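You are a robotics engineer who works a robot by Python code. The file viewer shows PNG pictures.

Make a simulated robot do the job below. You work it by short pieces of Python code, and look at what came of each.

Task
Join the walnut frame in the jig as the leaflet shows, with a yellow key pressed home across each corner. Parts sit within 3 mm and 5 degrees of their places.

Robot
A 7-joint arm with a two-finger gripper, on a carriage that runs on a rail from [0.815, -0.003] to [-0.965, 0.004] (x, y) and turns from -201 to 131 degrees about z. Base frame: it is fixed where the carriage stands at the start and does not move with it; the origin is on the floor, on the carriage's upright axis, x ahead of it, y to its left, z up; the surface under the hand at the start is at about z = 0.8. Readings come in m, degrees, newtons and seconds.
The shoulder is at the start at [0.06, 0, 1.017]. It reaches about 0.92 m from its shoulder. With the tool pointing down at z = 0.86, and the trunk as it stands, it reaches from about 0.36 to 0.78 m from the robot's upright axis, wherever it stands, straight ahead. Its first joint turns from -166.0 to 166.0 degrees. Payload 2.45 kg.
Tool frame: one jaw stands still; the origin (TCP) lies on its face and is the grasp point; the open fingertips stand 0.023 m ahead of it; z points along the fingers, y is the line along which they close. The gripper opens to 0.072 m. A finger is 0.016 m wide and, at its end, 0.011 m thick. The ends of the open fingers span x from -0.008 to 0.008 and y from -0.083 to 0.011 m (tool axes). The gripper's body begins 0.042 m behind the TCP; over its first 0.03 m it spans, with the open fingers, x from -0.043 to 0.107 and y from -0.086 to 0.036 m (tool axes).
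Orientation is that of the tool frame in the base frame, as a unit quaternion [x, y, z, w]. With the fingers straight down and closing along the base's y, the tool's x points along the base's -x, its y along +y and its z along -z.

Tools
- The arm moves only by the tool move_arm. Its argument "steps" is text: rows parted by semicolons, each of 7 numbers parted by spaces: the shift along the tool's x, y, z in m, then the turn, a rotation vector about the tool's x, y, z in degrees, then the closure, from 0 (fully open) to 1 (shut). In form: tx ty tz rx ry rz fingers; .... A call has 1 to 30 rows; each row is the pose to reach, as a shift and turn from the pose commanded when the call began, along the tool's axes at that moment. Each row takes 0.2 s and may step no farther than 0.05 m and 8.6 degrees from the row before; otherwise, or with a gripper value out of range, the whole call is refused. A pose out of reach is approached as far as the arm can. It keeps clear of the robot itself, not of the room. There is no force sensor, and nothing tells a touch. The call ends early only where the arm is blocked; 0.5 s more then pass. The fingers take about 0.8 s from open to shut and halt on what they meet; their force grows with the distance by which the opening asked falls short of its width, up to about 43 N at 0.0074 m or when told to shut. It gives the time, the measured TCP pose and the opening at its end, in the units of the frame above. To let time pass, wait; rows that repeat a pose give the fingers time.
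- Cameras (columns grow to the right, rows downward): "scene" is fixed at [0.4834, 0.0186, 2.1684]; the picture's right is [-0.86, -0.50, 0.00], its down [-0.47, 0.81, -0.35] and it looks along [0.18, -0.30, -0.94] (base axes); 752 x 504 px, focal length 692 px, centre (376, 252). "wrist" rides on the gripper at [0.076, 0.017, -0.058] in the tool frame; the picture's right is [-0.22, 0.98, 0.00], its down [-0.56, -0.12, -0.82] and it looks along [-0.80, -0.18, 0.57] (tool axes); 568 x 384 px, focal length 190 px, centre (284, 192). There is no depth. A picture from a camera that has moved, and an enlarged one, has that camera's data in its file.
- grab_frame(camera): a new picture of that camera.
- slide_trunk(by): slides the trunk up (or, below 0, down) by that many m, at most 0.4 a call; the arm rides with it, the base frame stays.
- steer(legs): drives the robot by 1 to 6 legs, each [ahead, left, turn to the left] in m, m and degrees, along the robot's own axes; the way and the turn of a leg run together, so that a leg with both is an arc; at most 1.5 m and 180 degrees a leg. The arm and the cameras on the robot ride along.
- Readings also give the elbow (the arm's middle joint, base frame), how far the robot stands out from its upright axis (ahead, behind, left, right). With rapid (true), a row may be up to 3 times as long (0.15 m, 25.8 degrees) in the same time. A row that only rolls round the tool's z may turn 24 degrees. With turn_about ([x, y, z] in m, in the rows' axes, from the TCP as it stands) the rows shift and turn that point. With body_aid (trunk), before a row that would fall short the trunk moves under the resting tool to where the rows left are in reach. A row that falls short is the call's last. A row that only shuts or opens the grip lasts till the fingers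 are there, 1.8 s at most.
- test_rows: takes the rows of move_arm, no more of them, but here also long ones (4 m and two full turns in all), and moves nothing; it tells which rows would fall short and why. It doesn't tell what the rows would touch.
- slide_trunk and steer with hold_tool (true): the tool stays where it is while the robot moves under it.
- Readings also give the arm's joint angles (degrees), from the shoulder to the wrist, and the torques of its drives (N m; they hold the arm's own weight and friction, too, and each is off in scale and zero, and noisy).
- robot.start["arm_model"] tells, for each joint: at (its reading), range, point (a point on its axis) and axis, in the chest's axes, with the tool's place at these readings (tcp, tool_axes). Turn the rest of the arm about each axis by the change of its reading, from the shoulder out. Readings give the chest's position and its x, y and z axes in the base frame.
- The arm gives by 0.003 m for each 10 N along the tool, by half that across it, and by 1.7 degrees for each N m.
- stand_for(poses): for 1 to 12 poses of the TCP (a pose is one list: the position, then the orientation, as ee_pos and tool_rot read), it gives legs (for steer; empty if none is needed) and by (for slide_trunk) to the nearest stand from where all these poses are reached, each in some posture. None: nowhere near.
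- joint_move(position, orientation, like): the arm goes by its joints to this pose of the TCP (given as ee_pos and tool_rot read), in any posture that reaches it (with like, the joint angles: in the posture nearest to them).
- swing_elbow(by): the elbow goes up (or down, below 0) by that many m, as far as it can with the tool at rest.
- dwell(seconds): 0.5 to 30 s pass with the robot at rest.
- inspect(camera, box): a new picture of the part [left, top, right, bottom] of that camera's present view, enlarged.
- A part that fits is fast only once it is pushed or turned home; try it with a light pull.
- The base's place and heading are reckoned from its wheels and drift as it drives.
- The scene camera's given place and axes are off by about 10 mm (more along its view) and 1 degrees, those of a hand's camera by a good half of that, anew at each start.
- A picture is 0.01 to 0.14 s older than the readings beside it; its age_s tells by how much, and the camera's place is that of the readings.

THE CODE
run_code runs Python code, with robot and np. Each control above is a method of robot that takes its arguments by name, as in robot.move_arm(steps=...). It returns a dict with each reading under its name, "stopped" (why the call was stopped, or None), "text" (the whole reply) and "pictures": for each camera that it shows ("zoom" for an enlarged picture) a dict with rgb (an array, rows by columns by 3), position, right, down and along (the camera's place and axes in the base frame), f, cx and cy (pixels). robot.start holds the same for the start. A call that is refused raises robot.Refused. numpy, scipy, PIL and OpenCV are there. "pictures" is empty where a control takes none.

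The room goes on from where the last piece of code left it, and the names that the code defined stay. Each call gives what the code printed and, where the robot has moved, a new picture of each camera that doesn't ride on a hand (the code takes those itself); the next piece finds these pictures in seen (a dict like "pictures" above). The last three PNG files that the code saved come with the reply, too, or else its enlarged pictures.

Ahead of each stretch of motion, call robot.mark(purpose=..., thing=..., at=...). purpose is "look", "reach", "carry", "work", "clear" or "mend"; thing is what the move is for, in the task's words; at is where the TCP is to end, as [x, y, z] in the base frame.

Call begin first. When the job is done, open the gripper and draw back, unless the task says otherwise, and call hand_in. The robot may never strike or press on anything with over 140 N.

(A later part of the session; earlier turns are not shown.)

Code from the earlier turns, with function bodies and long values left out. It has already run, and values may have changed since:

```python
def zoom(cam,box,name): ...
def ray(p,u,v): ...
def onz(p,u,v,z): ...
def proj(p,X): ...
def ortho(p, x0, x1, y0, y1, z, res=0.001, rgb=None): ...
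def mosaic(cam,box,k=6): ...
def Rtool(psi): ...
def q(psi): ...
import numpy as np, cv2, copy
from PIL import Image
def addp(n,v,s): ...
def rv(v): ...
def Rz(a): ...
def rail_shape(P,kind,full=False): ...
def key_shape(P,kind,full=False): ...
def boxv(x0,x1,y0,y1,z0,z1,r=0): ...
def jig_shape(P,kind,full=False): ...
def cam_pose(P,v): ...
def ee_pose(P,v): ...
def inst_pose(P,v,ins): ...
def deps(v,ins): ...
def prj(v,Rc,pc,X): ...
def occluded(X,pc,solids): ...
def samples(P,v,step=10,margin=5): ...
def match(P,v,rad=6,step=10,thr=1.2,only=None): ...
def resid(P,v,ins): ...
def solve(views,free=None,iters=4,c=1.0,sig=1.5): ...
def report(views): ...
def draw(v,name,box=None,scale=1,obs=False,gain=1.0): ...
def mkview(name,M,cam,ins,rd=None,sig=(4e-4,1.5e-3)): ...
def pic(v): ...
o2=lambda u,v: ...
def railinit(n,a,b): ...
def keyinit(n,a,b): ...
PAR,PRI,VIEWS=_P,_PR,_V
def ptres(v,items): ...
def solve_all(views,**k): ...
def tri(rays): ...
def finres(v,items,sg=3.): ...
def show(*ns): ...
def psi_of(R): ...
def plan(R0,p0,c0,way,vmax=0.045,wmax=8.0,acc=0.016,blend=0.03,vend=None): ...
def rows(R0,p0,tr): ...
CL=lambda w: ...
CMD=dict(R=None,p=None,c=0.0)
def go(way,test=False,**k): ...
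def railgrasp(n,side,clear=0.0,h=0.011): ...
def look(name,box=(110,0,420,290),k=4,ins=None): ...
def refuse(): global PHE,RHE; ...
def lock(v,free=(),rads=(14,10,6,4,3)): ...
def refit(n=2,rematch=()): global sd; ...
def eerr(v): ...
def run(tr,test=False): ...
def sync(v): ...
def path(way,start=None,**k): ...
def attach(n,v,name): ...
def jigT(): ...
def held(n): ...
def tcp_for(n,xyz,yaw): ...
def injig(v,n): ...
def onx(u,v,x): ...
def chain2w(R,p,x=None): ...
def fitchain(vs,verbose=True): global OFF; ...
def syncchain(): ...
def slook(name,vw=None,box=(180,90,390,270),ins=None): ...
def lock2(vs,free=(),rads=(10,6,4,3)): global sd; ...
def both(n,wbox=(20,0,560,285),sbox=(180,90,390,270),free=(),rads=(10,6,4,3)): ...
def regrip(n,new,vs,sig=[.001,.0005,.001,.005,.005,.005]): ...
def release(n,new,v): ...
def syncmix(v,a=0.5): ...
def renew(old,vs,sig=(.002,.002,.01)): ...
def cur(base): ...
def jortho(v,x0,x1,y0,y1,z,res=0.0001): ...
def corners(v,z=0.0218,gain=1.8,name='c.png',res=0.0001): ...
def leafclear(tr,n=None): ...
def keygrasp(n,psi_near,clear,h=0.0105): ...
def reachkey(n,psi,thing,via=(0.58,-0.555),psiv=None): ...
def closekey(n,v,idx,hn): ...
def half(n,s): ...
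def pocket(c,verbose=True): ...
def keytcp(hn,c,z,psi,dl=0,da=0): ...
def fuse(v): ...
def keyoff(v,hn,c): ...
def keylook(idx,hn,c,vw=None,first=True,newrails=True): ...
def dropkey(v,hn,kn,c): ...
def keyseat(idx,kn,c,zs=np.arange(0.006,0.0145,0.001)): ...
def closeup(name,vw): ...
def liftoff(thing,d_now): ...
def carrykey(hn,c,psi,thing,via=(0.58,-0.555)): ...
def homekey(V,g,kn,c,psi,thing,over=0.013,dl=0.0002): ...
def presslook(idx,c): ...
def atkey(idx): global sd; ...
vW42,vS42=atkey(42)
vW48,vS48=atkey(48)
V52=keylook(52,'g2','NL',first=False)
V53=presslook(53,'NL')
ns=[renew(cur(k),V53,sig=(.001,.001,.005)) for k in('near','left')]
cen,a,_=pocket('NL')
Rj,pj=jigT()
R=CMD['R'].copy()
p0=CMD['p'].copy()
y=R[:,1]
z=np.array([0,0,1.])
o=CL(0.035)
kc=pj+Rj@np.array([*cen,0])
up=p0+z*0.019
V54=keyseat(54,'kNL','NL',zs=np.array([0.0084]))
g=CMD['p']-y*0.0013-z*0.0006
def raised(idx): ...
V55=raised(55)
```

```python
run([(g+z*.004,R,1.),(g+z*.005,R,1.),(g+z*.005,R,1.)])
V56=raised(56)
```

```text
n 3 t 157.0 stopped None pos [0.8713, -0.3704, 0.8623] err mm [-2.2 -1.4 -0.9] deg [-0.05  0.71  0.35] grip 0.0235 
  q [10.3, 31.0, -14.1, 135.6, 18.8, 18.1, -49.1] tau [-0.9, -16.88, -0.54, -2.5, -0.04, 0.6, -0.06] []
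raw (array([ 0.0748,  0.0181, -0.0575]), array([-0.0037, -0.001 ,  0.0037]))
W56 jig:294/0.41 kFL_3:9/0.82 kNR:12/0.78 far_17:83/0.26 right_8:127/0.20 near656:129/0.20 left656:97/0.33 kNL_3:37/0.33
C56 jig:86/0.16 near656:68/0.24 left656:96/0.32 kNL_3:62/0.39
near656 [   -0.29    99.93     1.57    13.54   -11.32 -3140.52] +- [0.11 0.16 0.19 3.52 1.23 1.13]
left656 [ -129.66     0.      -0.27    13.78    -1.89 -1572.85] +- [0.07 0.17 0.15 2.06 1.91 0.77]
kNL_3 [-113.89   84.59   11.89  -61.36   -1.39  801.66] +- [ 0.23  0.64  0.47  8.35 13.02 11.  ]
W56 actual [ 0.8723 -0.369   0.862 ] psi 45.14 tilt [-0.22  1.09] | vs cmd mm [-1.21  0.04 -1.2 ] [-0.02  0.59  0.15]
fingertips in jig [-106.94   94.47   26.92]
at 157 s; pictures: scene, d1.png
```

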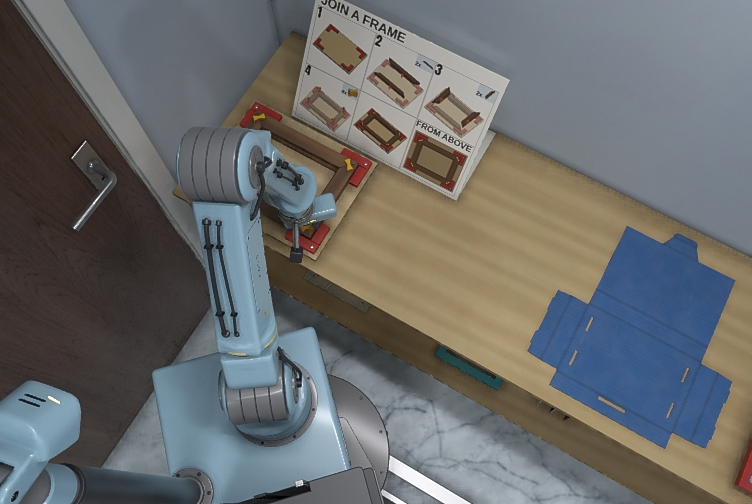

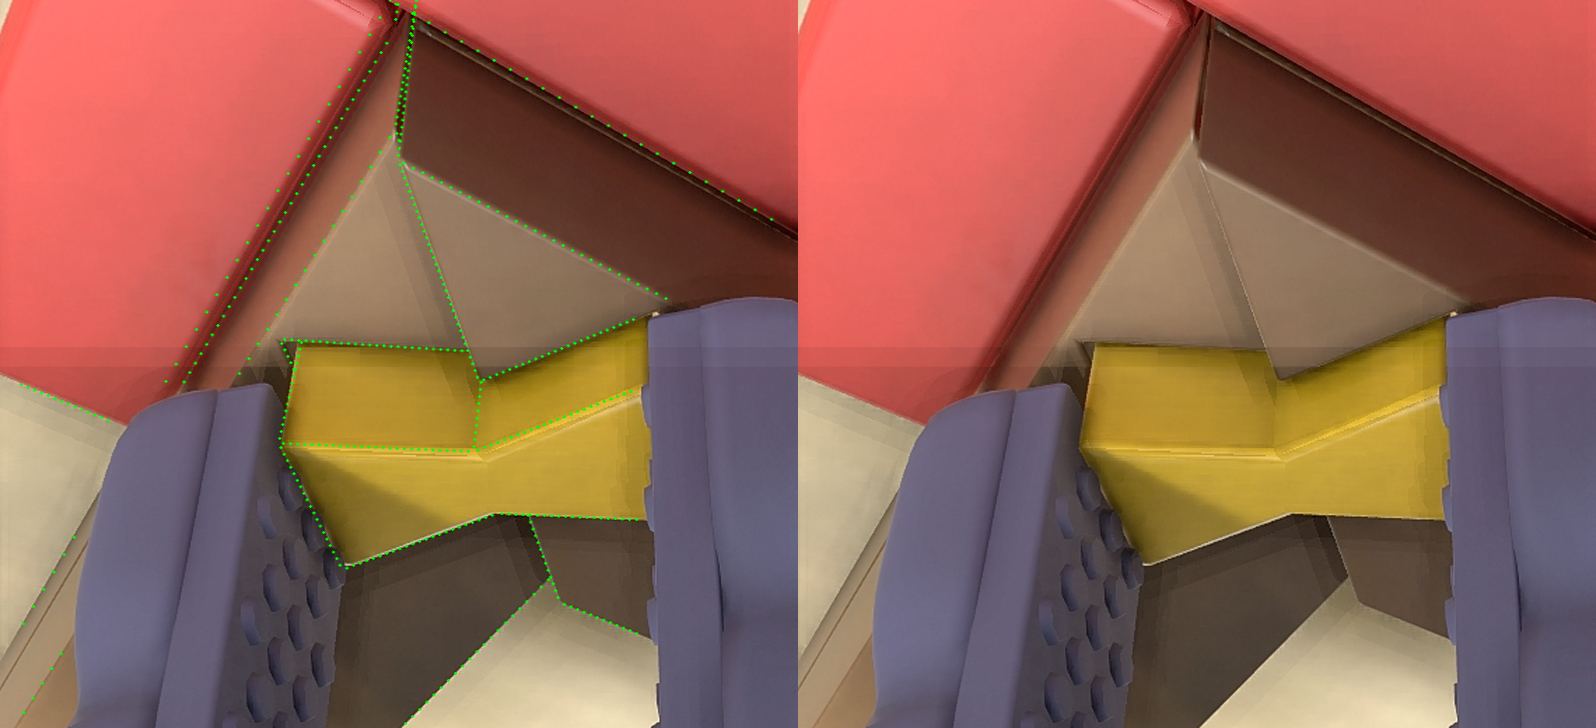

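```python
def planeview(v,R,p,x0,x1,y0,y1,z,res=0.00004):
    xs=np.arange(x0,x1,res); ys=np.arange(y1,y0,-res); X,Y=np.meshgrid(xs,ys)
    uv=proj(pic(v),np.c_[X.ravel(),Y.ravel(),np.full(X.size,z)]@R.T+p)-0.5
    return cv2.remap(v['rgb'],uv[:,0].reshape(X.shape).astype('f4'),uv[:,1].reshape(X.shape).astype('f4'),cv2.INTER_CUBIC)
c54,c55,c56=V54[2],V55[1],V56[1]
def shift(a,b,box,pad=45):
    l,t,r,bt=box; f=lambda v:cv2.GaussianBlur(cv2.Laplacian(cv2.GaussianBlur(v['rgb'].astype('f4').mean(2),(0,0),1.5),-1),(0,0),.7)
    A,B=f(a),f(b); m=cv2.matchTemplate(B[t-pad:bt+pad,max(l-pad,0):min(r+pad,570)],A[t:bt,l:r],cv2.TM_CCOEFF_NORMED); y_,x_=np.unravel_index(m.argmax(),m.shape)
    sub=lambda u,v,w:.5*(u-w)/(u-2*v+w)
    return np.array([x_+sub(*m[y_,x_-1:x_+2])-min(pad,l),y_+sub(*m[y_-1:y_+2,x_])-pad]).round(2),round(float(m.max()),2)
print('55->56 key',shift(c55,c56,(230,470,440,530)),'near rail tip edge',shift(c55,c56,(290,225,460,330)),'near rail rim',shift(c55,c56,(345,340,450,395)))
print('54->55 key',shift(c54,c55,(215,470,420,530)))
ims=[cv2.resize(v['rgb'][215:570,150:500],None,fx=1.5,fy=1.5,interpolation=cv2.INTER_CUBIC) for v in(c54,c55,c56)]
Image.fromarray(np.hstack(ims)).save('d1.png')
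# same corner, before and after the far side was turned a little (keys 2 -> 3), in the scene camera
A=jortho(vS42,-.135,-.085,-.11,-.06,0.028,0.00008); B=jortho(vS48,-.135,-.085,-.11,-.06,0.028,0.00008)
Image.fromarray(np.hstack([A,B])).save('d2.png')
def sh2(A,B,box,pad=12):
    l,t,r,bt=box; f=lambda im:cv2.Laplacian(cv2.GaussianBlur(im.astype('f4').mean(2),(0,0),3),-1)
    m=cv2.matchTemplate(f(B)[t-pad:bt+pad,l-pad:r+pad],f(A)[t:bt,l:r],cv2.TM_CCOEFF_NORMED); y_,x_=np.unravel_index(m.argmax(),m.shape); sub=lambda u,v,w:.5*(u-w)/(u-2*v+w)
    return (np.array([x_+sub(*m[y_,x_-1:x_+2])-pad,y_+sub(*m[y_-1:y_+2,x_])-pad])*.08).round(3)
print('FL key shift mm',sh2(A,B,(110,170,430,470)))
```

```text
55->56 key (array([ 0.4 , -0.02]), 0.91) near rail tip edge (array([-0.74, -0.18]), 0.66) near rail rim (array([0.86, 0.02]), 0.95)
54->55 key (array([23.8 ,  4.82]), 0.8)
FL key shift mm [-0.023  0.002]
at 157 s; pictures: d1.png, d2.png
```

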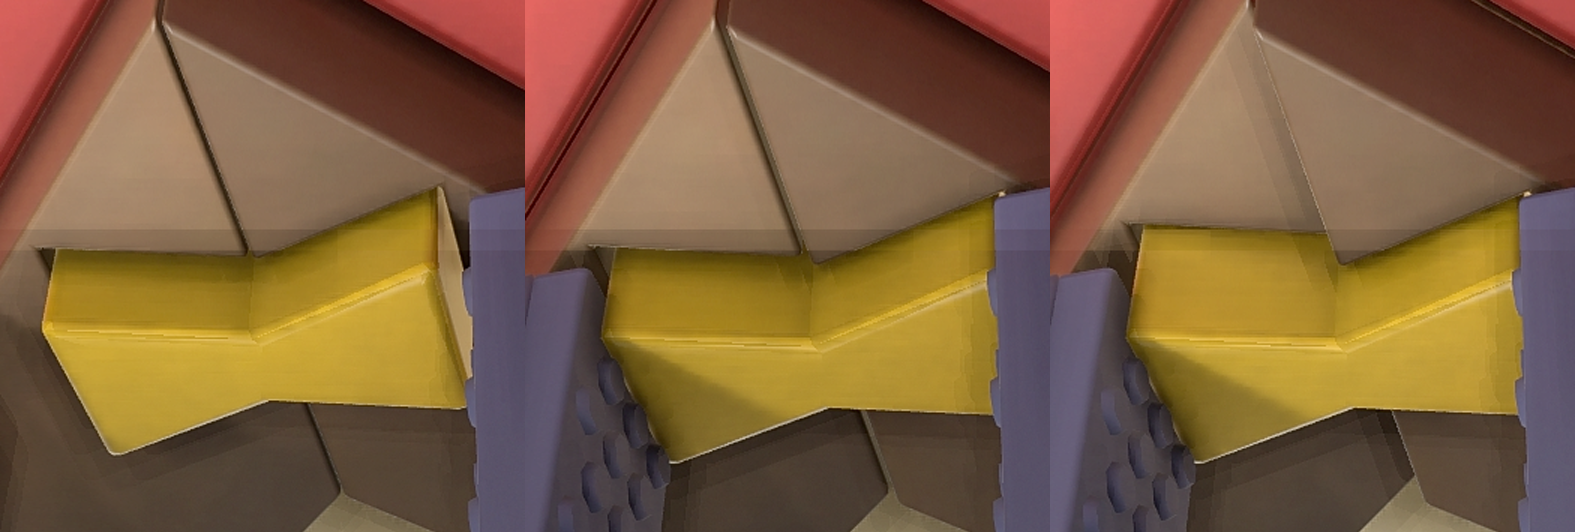

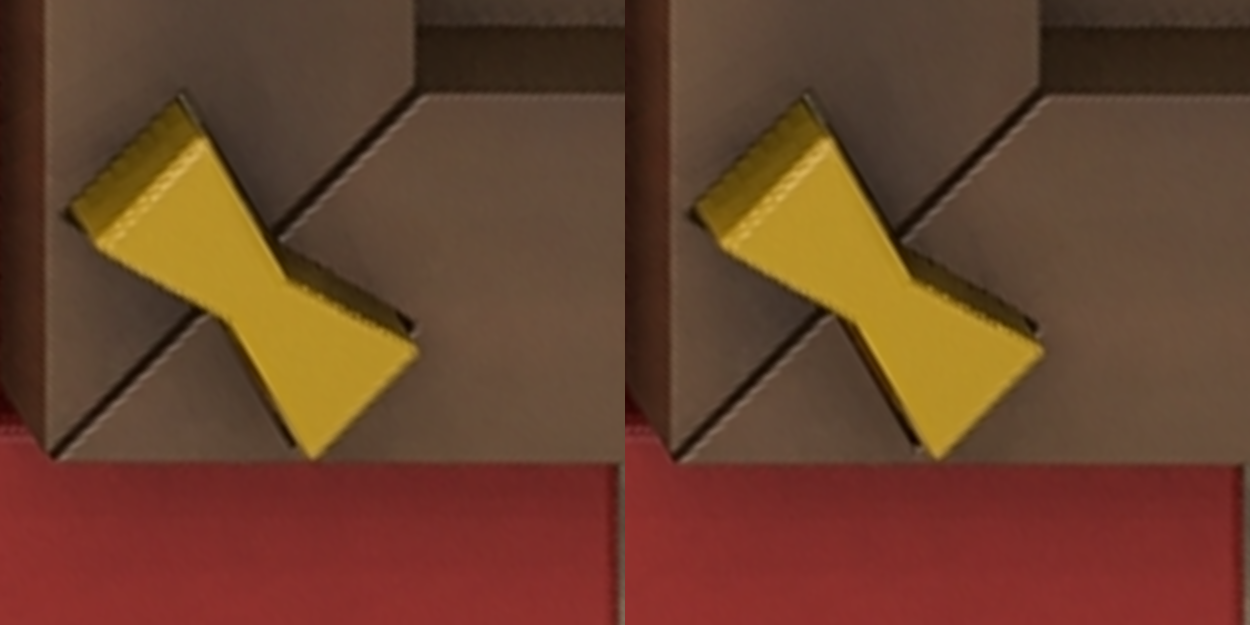

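```python
g2=g+z*.005+[-0.0016,0,0]
run([(g+z*.005+[-0.0008,0,0],R,1.),(g2,R,1.),(g2,R,1.)])
V57=raised(57); c57=V57[1]
print('56->57 key',shift(c56,c57,(230,470,440,530)),'near rail rim',shift(c56,c57,(345,340,450,395)))
ims=[cv2.resize(v['rgb'][120:570,100:570],None,fx=1.6,fy=1.6,interpolation=cv2.INTER_CUBIC) for v in(c56,c57)]
Image.fromarray(np.hstack(ims)).save('d1.png')
```

```text
n 3 t 157.7 stopped None pos [0.8709, -0.3705, 0.8625] err mm [-1.  -1.5 -0.7] deg [0.18 0.37 0.09] grip 0.0235 
  q [10.9, 30.9, -13.7, 135.7, 18.9, 18.1, -49.5] tau [0.62, -16.39, -1.51, -2.49, -0.17, 0.25, -0.23] []
raw (array([ 0.0745,  0.0183, -0.0594]), array([ 0.0006, -0.0012, -0.0021]))
W57 jig:292/0.42 kFL_3:8/0.88 kNR:12/1.25 far_17:83/0.19 right_8:125/0.47 near657:129/0.20 left657:94/0.50 kNL_4:34/0.29
C57 jig:80/0.27 near657:69/0.20 left657:94/0.34 kNL_4:62/0.44
near657 [   -0.46    99.75     1.88    13.47    -8.43 -3141.07] +- [0.12 0.17 0.19 3.63 1.25 1.11]
left657 [ -129.58    -0.46    -0.54    21.37    -4.65 -1573.26] +- [0.08 0.18 0.16 2.12 2.15 0.86]
kNL_4 [-114.2    84.39   11.91  -64.42    3.59  796.62] +- [ 0.23  0.64  0.46  8.44 14.16 11.86]
W57 actual [ 0.872  -0.3691  0.8621] psi 45.13 tilt [-0.19  0.96] | vs cmd mm [ 0.06 -0.06 -1.15] [0.   0.45 0.14]
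fingertips in jig [-107.21   94.37   26.96]
56->57 key (array([0.09, 0.01]), 1.0) near rail rim (array([0.08, 0.03]), 0.97)
at 158 s; pictures: scene, d1.png
```

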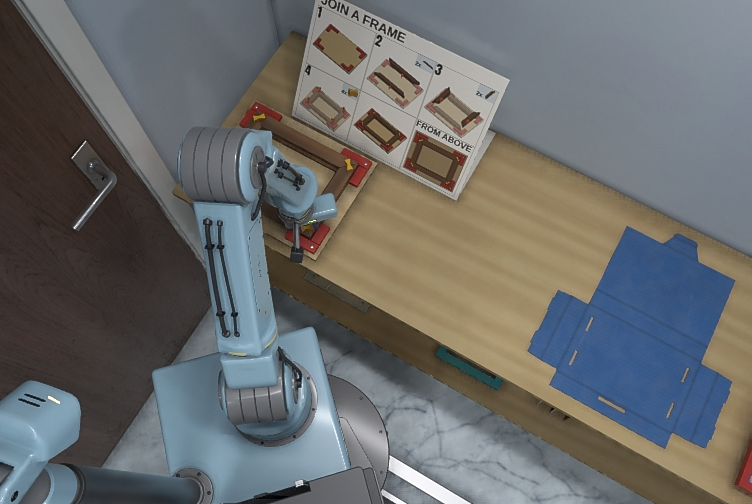

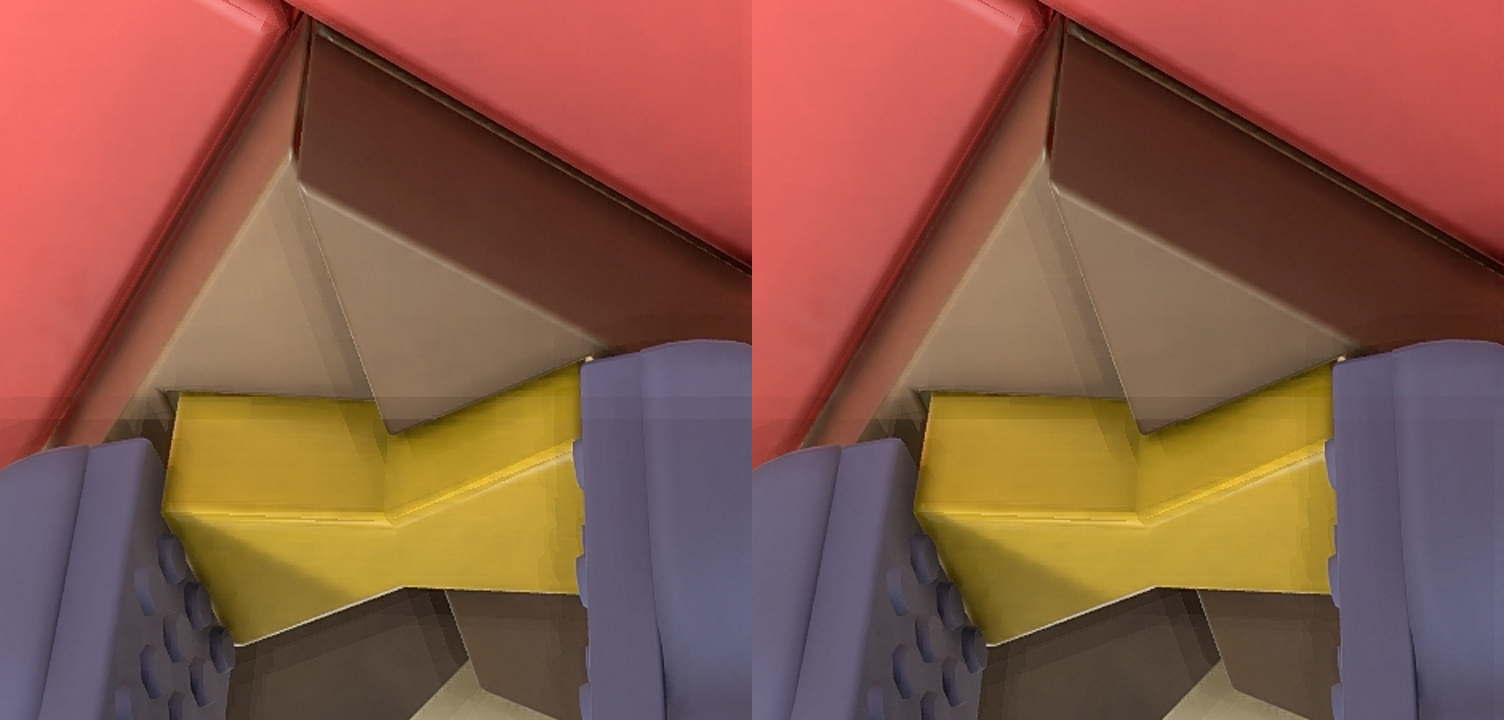

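```python
p0=CMD['p'].copy(); o=CL(0.040)
robot.mark(purpose='work',thing='fourth yellow key, to set its corner back down',at=[float(x) for x in p0-z*.004])
run([(p0-z*.0015,R,1.),(p0-z*.0035,R,1.),(p0-z*.005,R,1.),(p0-z*.005,R,1.)])
p0=CMD['p'].copy()
robot.mark(purpose='clear',thing='fourth yellow key',at=[float(x) for x in p0+z*.02])
run([(p0,R,o),(p0+y*.002+z*.003,R,o),(p0+y*.0025+z*.012,R,o),(p0+y*.0025+z*.02,R,o)])
def all6(V,idx):
    fr=[]
    for k in('near','left','far','right'):
        n=cur(k); a=PAR[n]; nn='%s6%d'%(k,idx); addp(nn,[a[0],a[1],PAR['bz'][0],0,0,a[2]],[.001,.001,.002,.01,.02,.005]); fr.append(nn)
        for v in V: v['ins']=[(i[0],nn,'board6') if i[1]==n else i for i in v['ins']]
    return fr
vw=look('W58',box=(20,0,560,285)); vs=slook('S58',vw); V58=[vw,vs]; fr=all6(V58,58)
lock2(V58,[],(24,16,10,6)); lock2(V58,fr,(8,6,4,3)); report(V58); show(*fr); eerr(vw)
Image.fromarray(np.clip(vw['rgb'][250:1140,500:1900]*1.3,0,255).astype('u1')).save('d1.png')
```

```text
n 4 t 158.6 stopped None pos [0.872, -0.3693, 0.8599] err mm [ 0.1 -0.3  1.7] deg [0.05 0.05 0.24] grip 0.0235 
  q [11.7, 31.3, -12.9, 135.7, 19.5, 17.4, -49.7] tau [0.67, -15.76, -1.09, -2.55, -0.06, 0.15, -0.16] []
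n 4 t 160.0 stopped None pos [0.8715, -0.3672, 0.8775] err mm [-2.2  0.1 -0.7] deg [0.24 0.22 0.09] grip 0.0396 
  q [9.0, 28.5, -15.6, 135.7, 16.9, 20.9, -48.7] tau [-0.42, -15.4, -0.88, -4.47, -0.21, -0.05, -0.22] []
raw (array([ 0.0757,  0.0179, -0.0584]), array([ 0.0017, -0.0027, -0.0008]))
W58 jig:272/0.30 kNR:11/0.86 kFR:1/1.11 far658:117/0.09 right658:131/0.15 near658:123/0.14 left658:96/0.27 kNL_4:21/1.45
S58 jig:234/0.13 kFL_3:13/1.15 kFR:11/1.08 far658:212/0.12 right658:25/0.13 near658:33/0.70 left658:96/0.20 kNL_4:13/1.63
near658 [   -0.48    99.69    -0.09     1.71     2.56 -3138.85] +- [0.16 0.14 0.22 3.77 1.77 1.16]
left658 [ -129.89     0.1     -0.15     4.79    -1.26 -1570.22] +- [0.13 0.2  0.35 3.53 3.24 1.22]
far658 [  0.52 -99.98   0.19  -4.49  -0.84  -0.7 ] +- [0.26 0.12 0.27 3.77 2.19 1.21]
right658 [ 129.82   -0.86   -0.     -3.83    2.42 1571.47] +- [0.36 0.33 0.38 8.16 2.36 3.94]
W58 actual [ 0.8728 -0.3667  0.8777] psi 45.12 tilt [-0.17  0.64] | vs cmd mm [-0.83  0.55 -0.54] [0.02 0.14 0.13]
at 160 s; pictures: scene, d1.png
```

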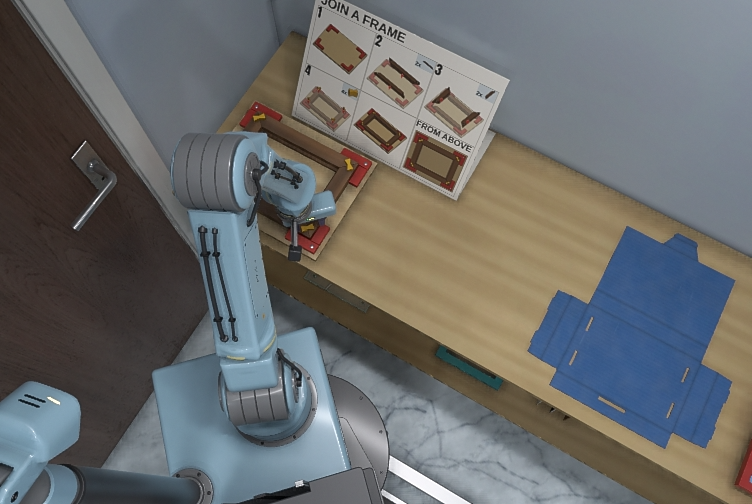

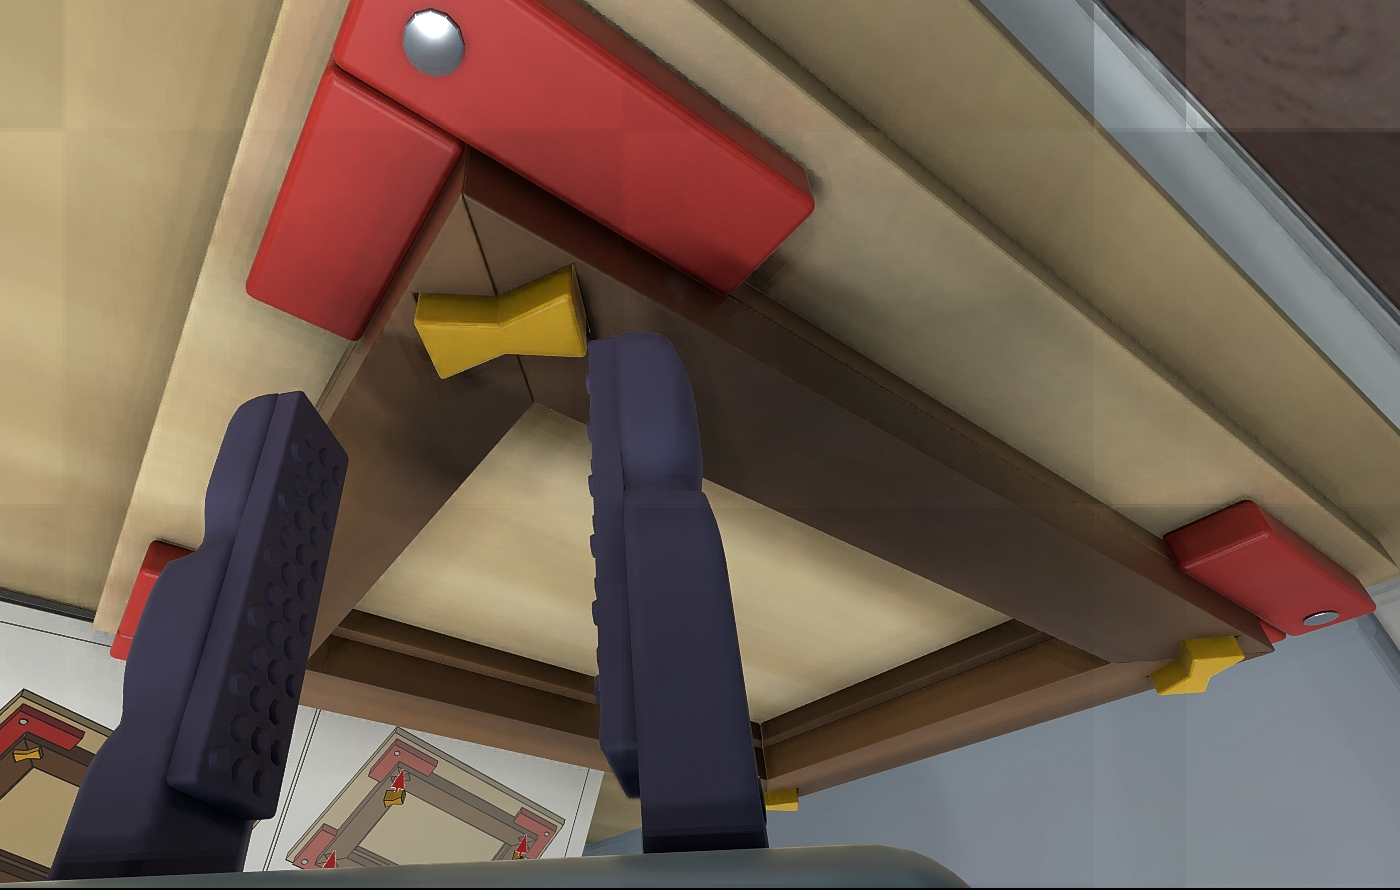

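```python
syncchain(); pe_=np.array([0.60,-0.42,0.98])
robot.mark(purpose='clear',thing='walnut frame',at=[float(x) for x in pe_])
tr=path([(CMD['p']+[0,0,0.06],CMD['R'],0.),(pe_,Rtool(45),0.)],blend=0.04); run([(a,b,0.) for a,b,c in tr])
for k in('kFL','kNL','kFR','kNR'):
    n=cur(k); cen,a,_=pocket(k[1:],False); addp(n,[*cen,0.0084,0,0,a],[.001,.001,.0004,.005,.005,.03])
vS59=slook('S59',box=(170,80,400,280)); ns=[renew(cur(k),[vS59]) for k in('near','far','right','left')]; ks=[cur(k) for k in('kFL','kNL','kFR','kNR')]
for rad in(5,3,3): match(PAR,vS59,rad); sd=solve([vS59],free=ns+ks)
report([vS59]); show(*ns,*ks)
corners(vS59,gain=1.4); Image.fromarray(vS59['rgb']).save('d1.png')
for nm,bx in dict(FL=(-.135,-.085,-.11,-.06),FR=(.09,.14,-.11,-.06),NR=(.09,.14,.06,.11)).items():
    print(nm,'key shift since before the last key, mm',sh2(jortho(vS48,*bx,0.028,0.00008),jortho(vS59,*bx,0.028,0.00008),(110,150,470,490),pad=25))
```

```text
n 11 t 162.6 stopped None pos [0.5993, -0.4179, 0.9813] err mm [-0.7  2.1  1.3] deg [0.04 0.11 0.23] grip 0.0717 
  q [43.5, 20.0, -26.2, 122.7, 1.3, 46.4, -90.3] tau [-0.95, -15.02, -1.29, -6.55, -0.07, -0.19, -0.16] []
S59 jig:208/0.12 kFL_3:10/0.35 kNR:14/0.20 kFR:11/0.42 far_18:220/0.15 right_9:197/0.31 near_16:66/0.14 left_14:9/0.08
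near_16 [    0.18    99.81 -3140.45] +- [0.27 0.23 2.97]
far_18 [  0.55 -99.92  -1.02] +- [0.23 0.04 0.69]
right_9 [ 129.61   -0.29 1574.43] +- [0.05 0.21 1.08]
left_14 [ -130.02     0.13 -1570.23] +- [0.69 0.36 8.17]
kFL_3 [-114.61  -84.3     8.4     0.49   -0.02 -781.11] +- [ 0.32  0.35  0.39  4.96  4.99 21.86]
kNL_4 [-114.71   85.01    8.4     0.      0.    785.92] +- 
kFR [  114.55   -84.69     8.36     0.37     0.04 -2356.87] +- [ 0.33  0.32  0.39  4.97  4.96 21.67]
kNR [ 114.01   84.59    8.35   -0.02    0.22 2361.72] +- [ 0.3   0.27  0.39  4.96  4.95 17.99]
FL key shift since before the last key, mm [-0.265  0.314]
FR key shift since before the last key, mm [ 0.001 -0.025]
NR key shift since before the last key, mm [-0.553 -0.54 ]
at 163 s; pictures: scene, c.png, d1.png
```

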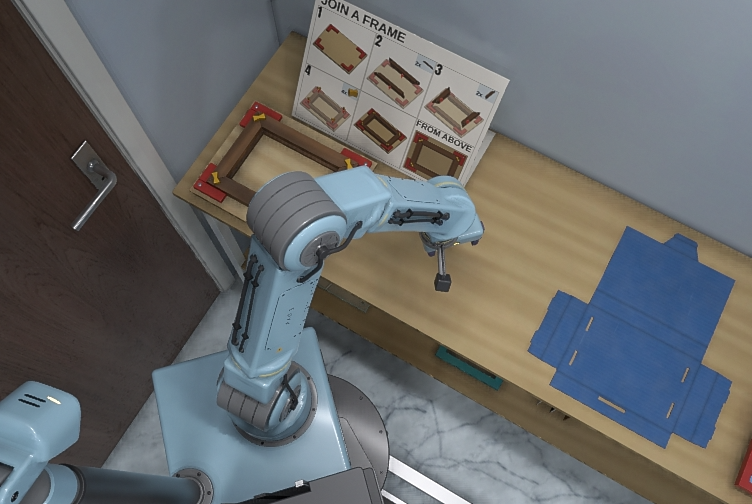

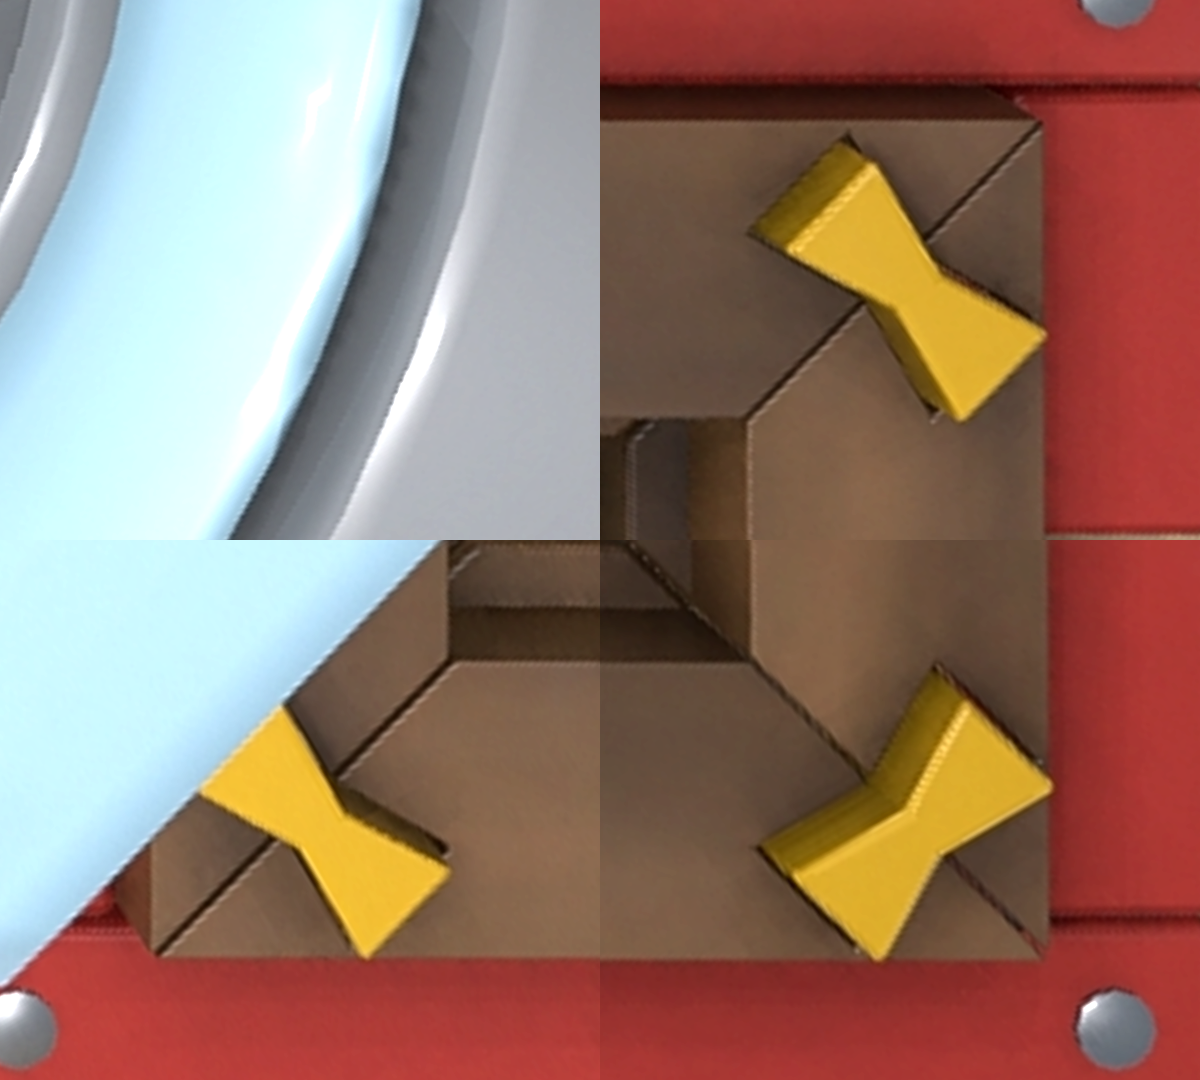

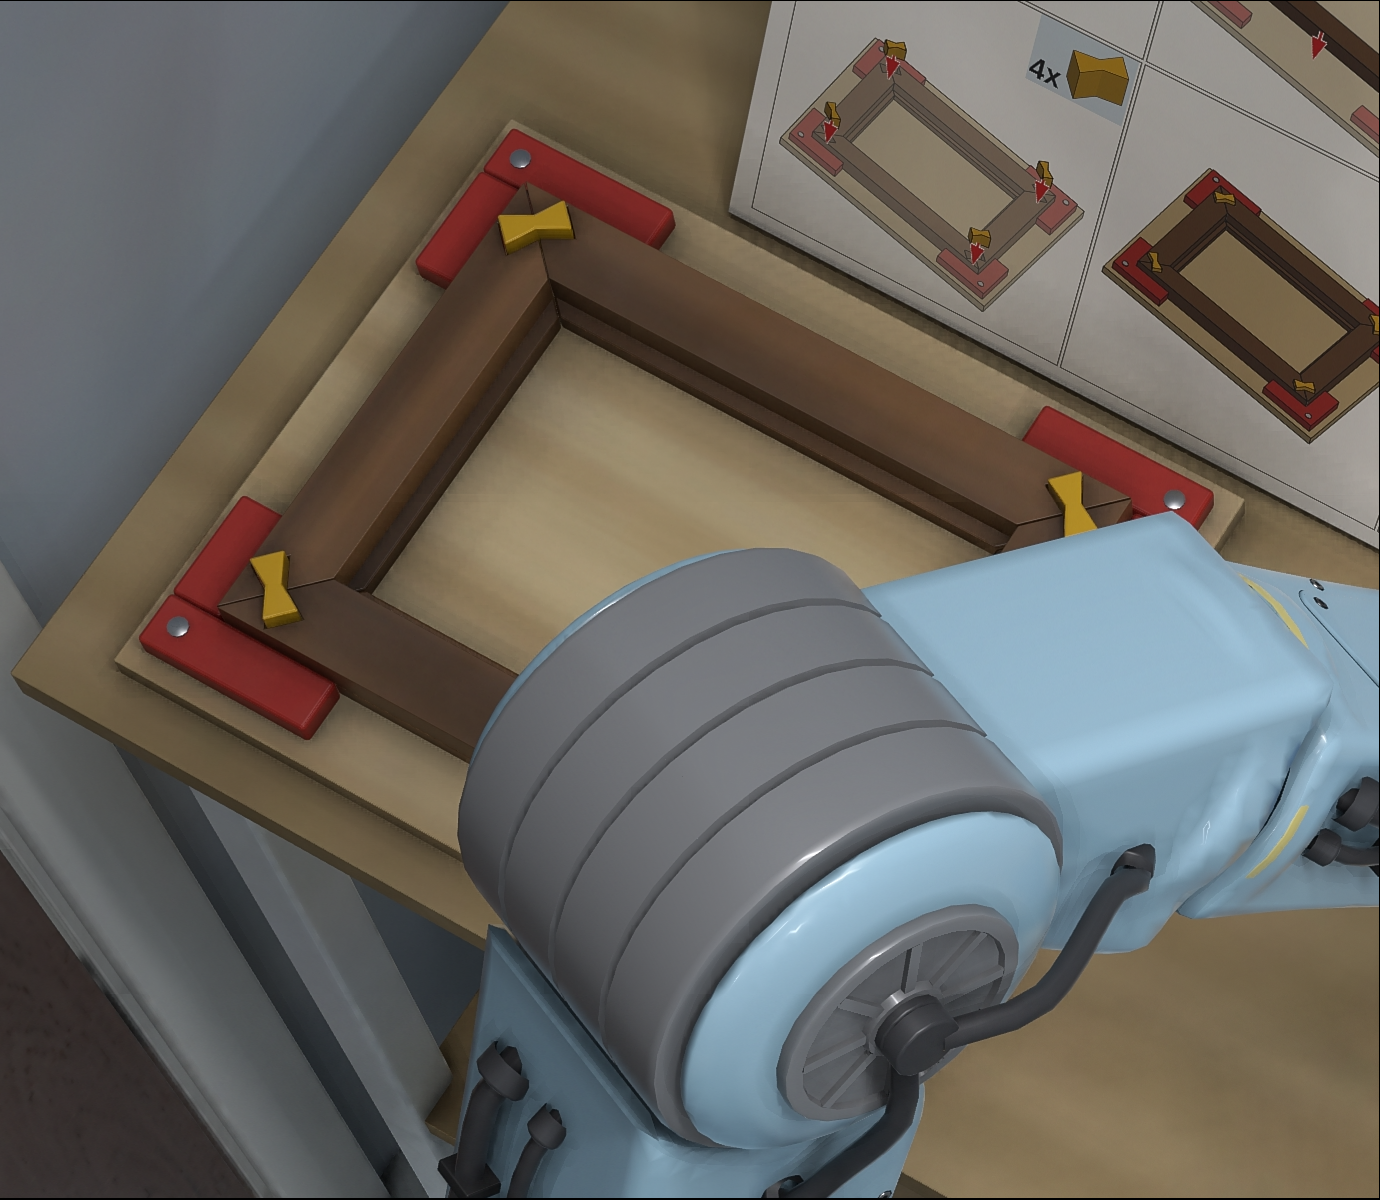

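```python
vW60=look('W60',box=(300,100,568,290),k=6); lock(vW60,rads=(24,16,10,6,4,3)); report([vW60])
ns=[cur(k) for k in('near','far','right','left')]; ks=[cur(k) for k in('kFL','kNL','kFR','kNR')]
for n in ks: PRI[n]=(PAR[n].copy(),np.array([.001,.001,.003,.005,.005,.03]))
for rad in(4,3): match(PAR,vW60,rad); sd=solve([vW60,vS59],free=ns+ks+['ee_W60'])
show(*ns,*ks); Image.fromarray(np.clip(vW60['rgb']*1.25,0,255).astype('u1')).save('d1.png')
```

```text
raw (array([ 0.0737,  0.0164, -0.0585]), array([ 0.0018, -0.    ,  0.0007]))
W60 jig:285/0.23 kFL_3:13/0.53 kNR:12/0.42 kFR:4/0.25 kNL_4:33/1.04 near_16:181/0.48 far_18:168/0.11 right_9:179/0.24 left_14:139/0.32
near_16 [    0.06    99.89 -3140.68] +- [0.17 0.04 0.45]
far_18 [  0.55 -99.92  -1.01] +- [0.19 0.04 0.6 ]
right_9 [ 129.61   -0.19 1574.3 ] +- [0.05 0.16 1.01]
left_14 [ -129.89     0.11 -1569.03] +- [0.09 0.1  1.29]
kFL_3 [-114.61  -84.38    8.29    0.79   -0.46 -781.6 ] +- [ 0.36  0.3   0.37  4.95  4.86 13.66]
kNL_4 [-114.87   84.44    8.36   -1.09   -0.73  784.16] +- [ 0.93  0.14  0.59  4.89  4.74 14.52]
kFR [  114.6    -84.7      8.23     0.54     0.04 -2356.48] +- [ 0.39  0.31  0.54  4.98  4.96 19.87]
kNR [ 114.06   84.55    8.14   -0.06    0.14 2368.99] +- [ 0.29  0.18  0.26  4.95  4.87 15.03]
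at 163 s; pictures: d1.png
```

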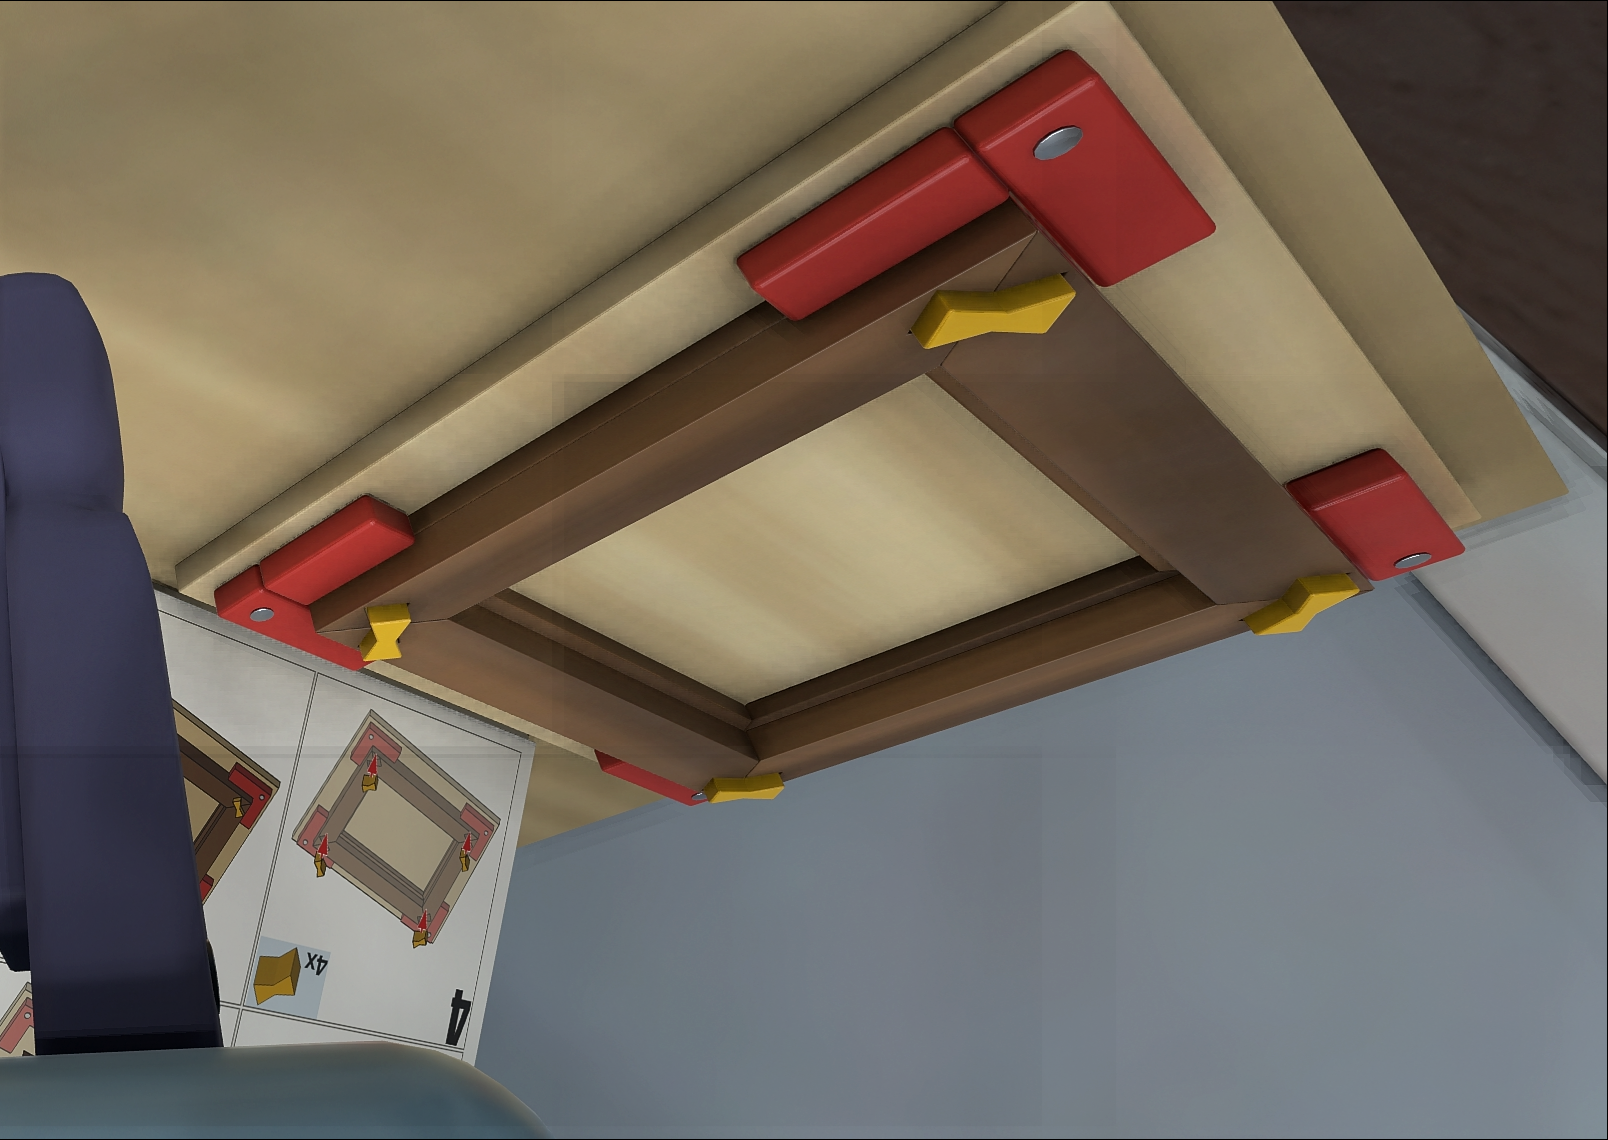

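Request:
hand_in()

```text
Handed in.
```

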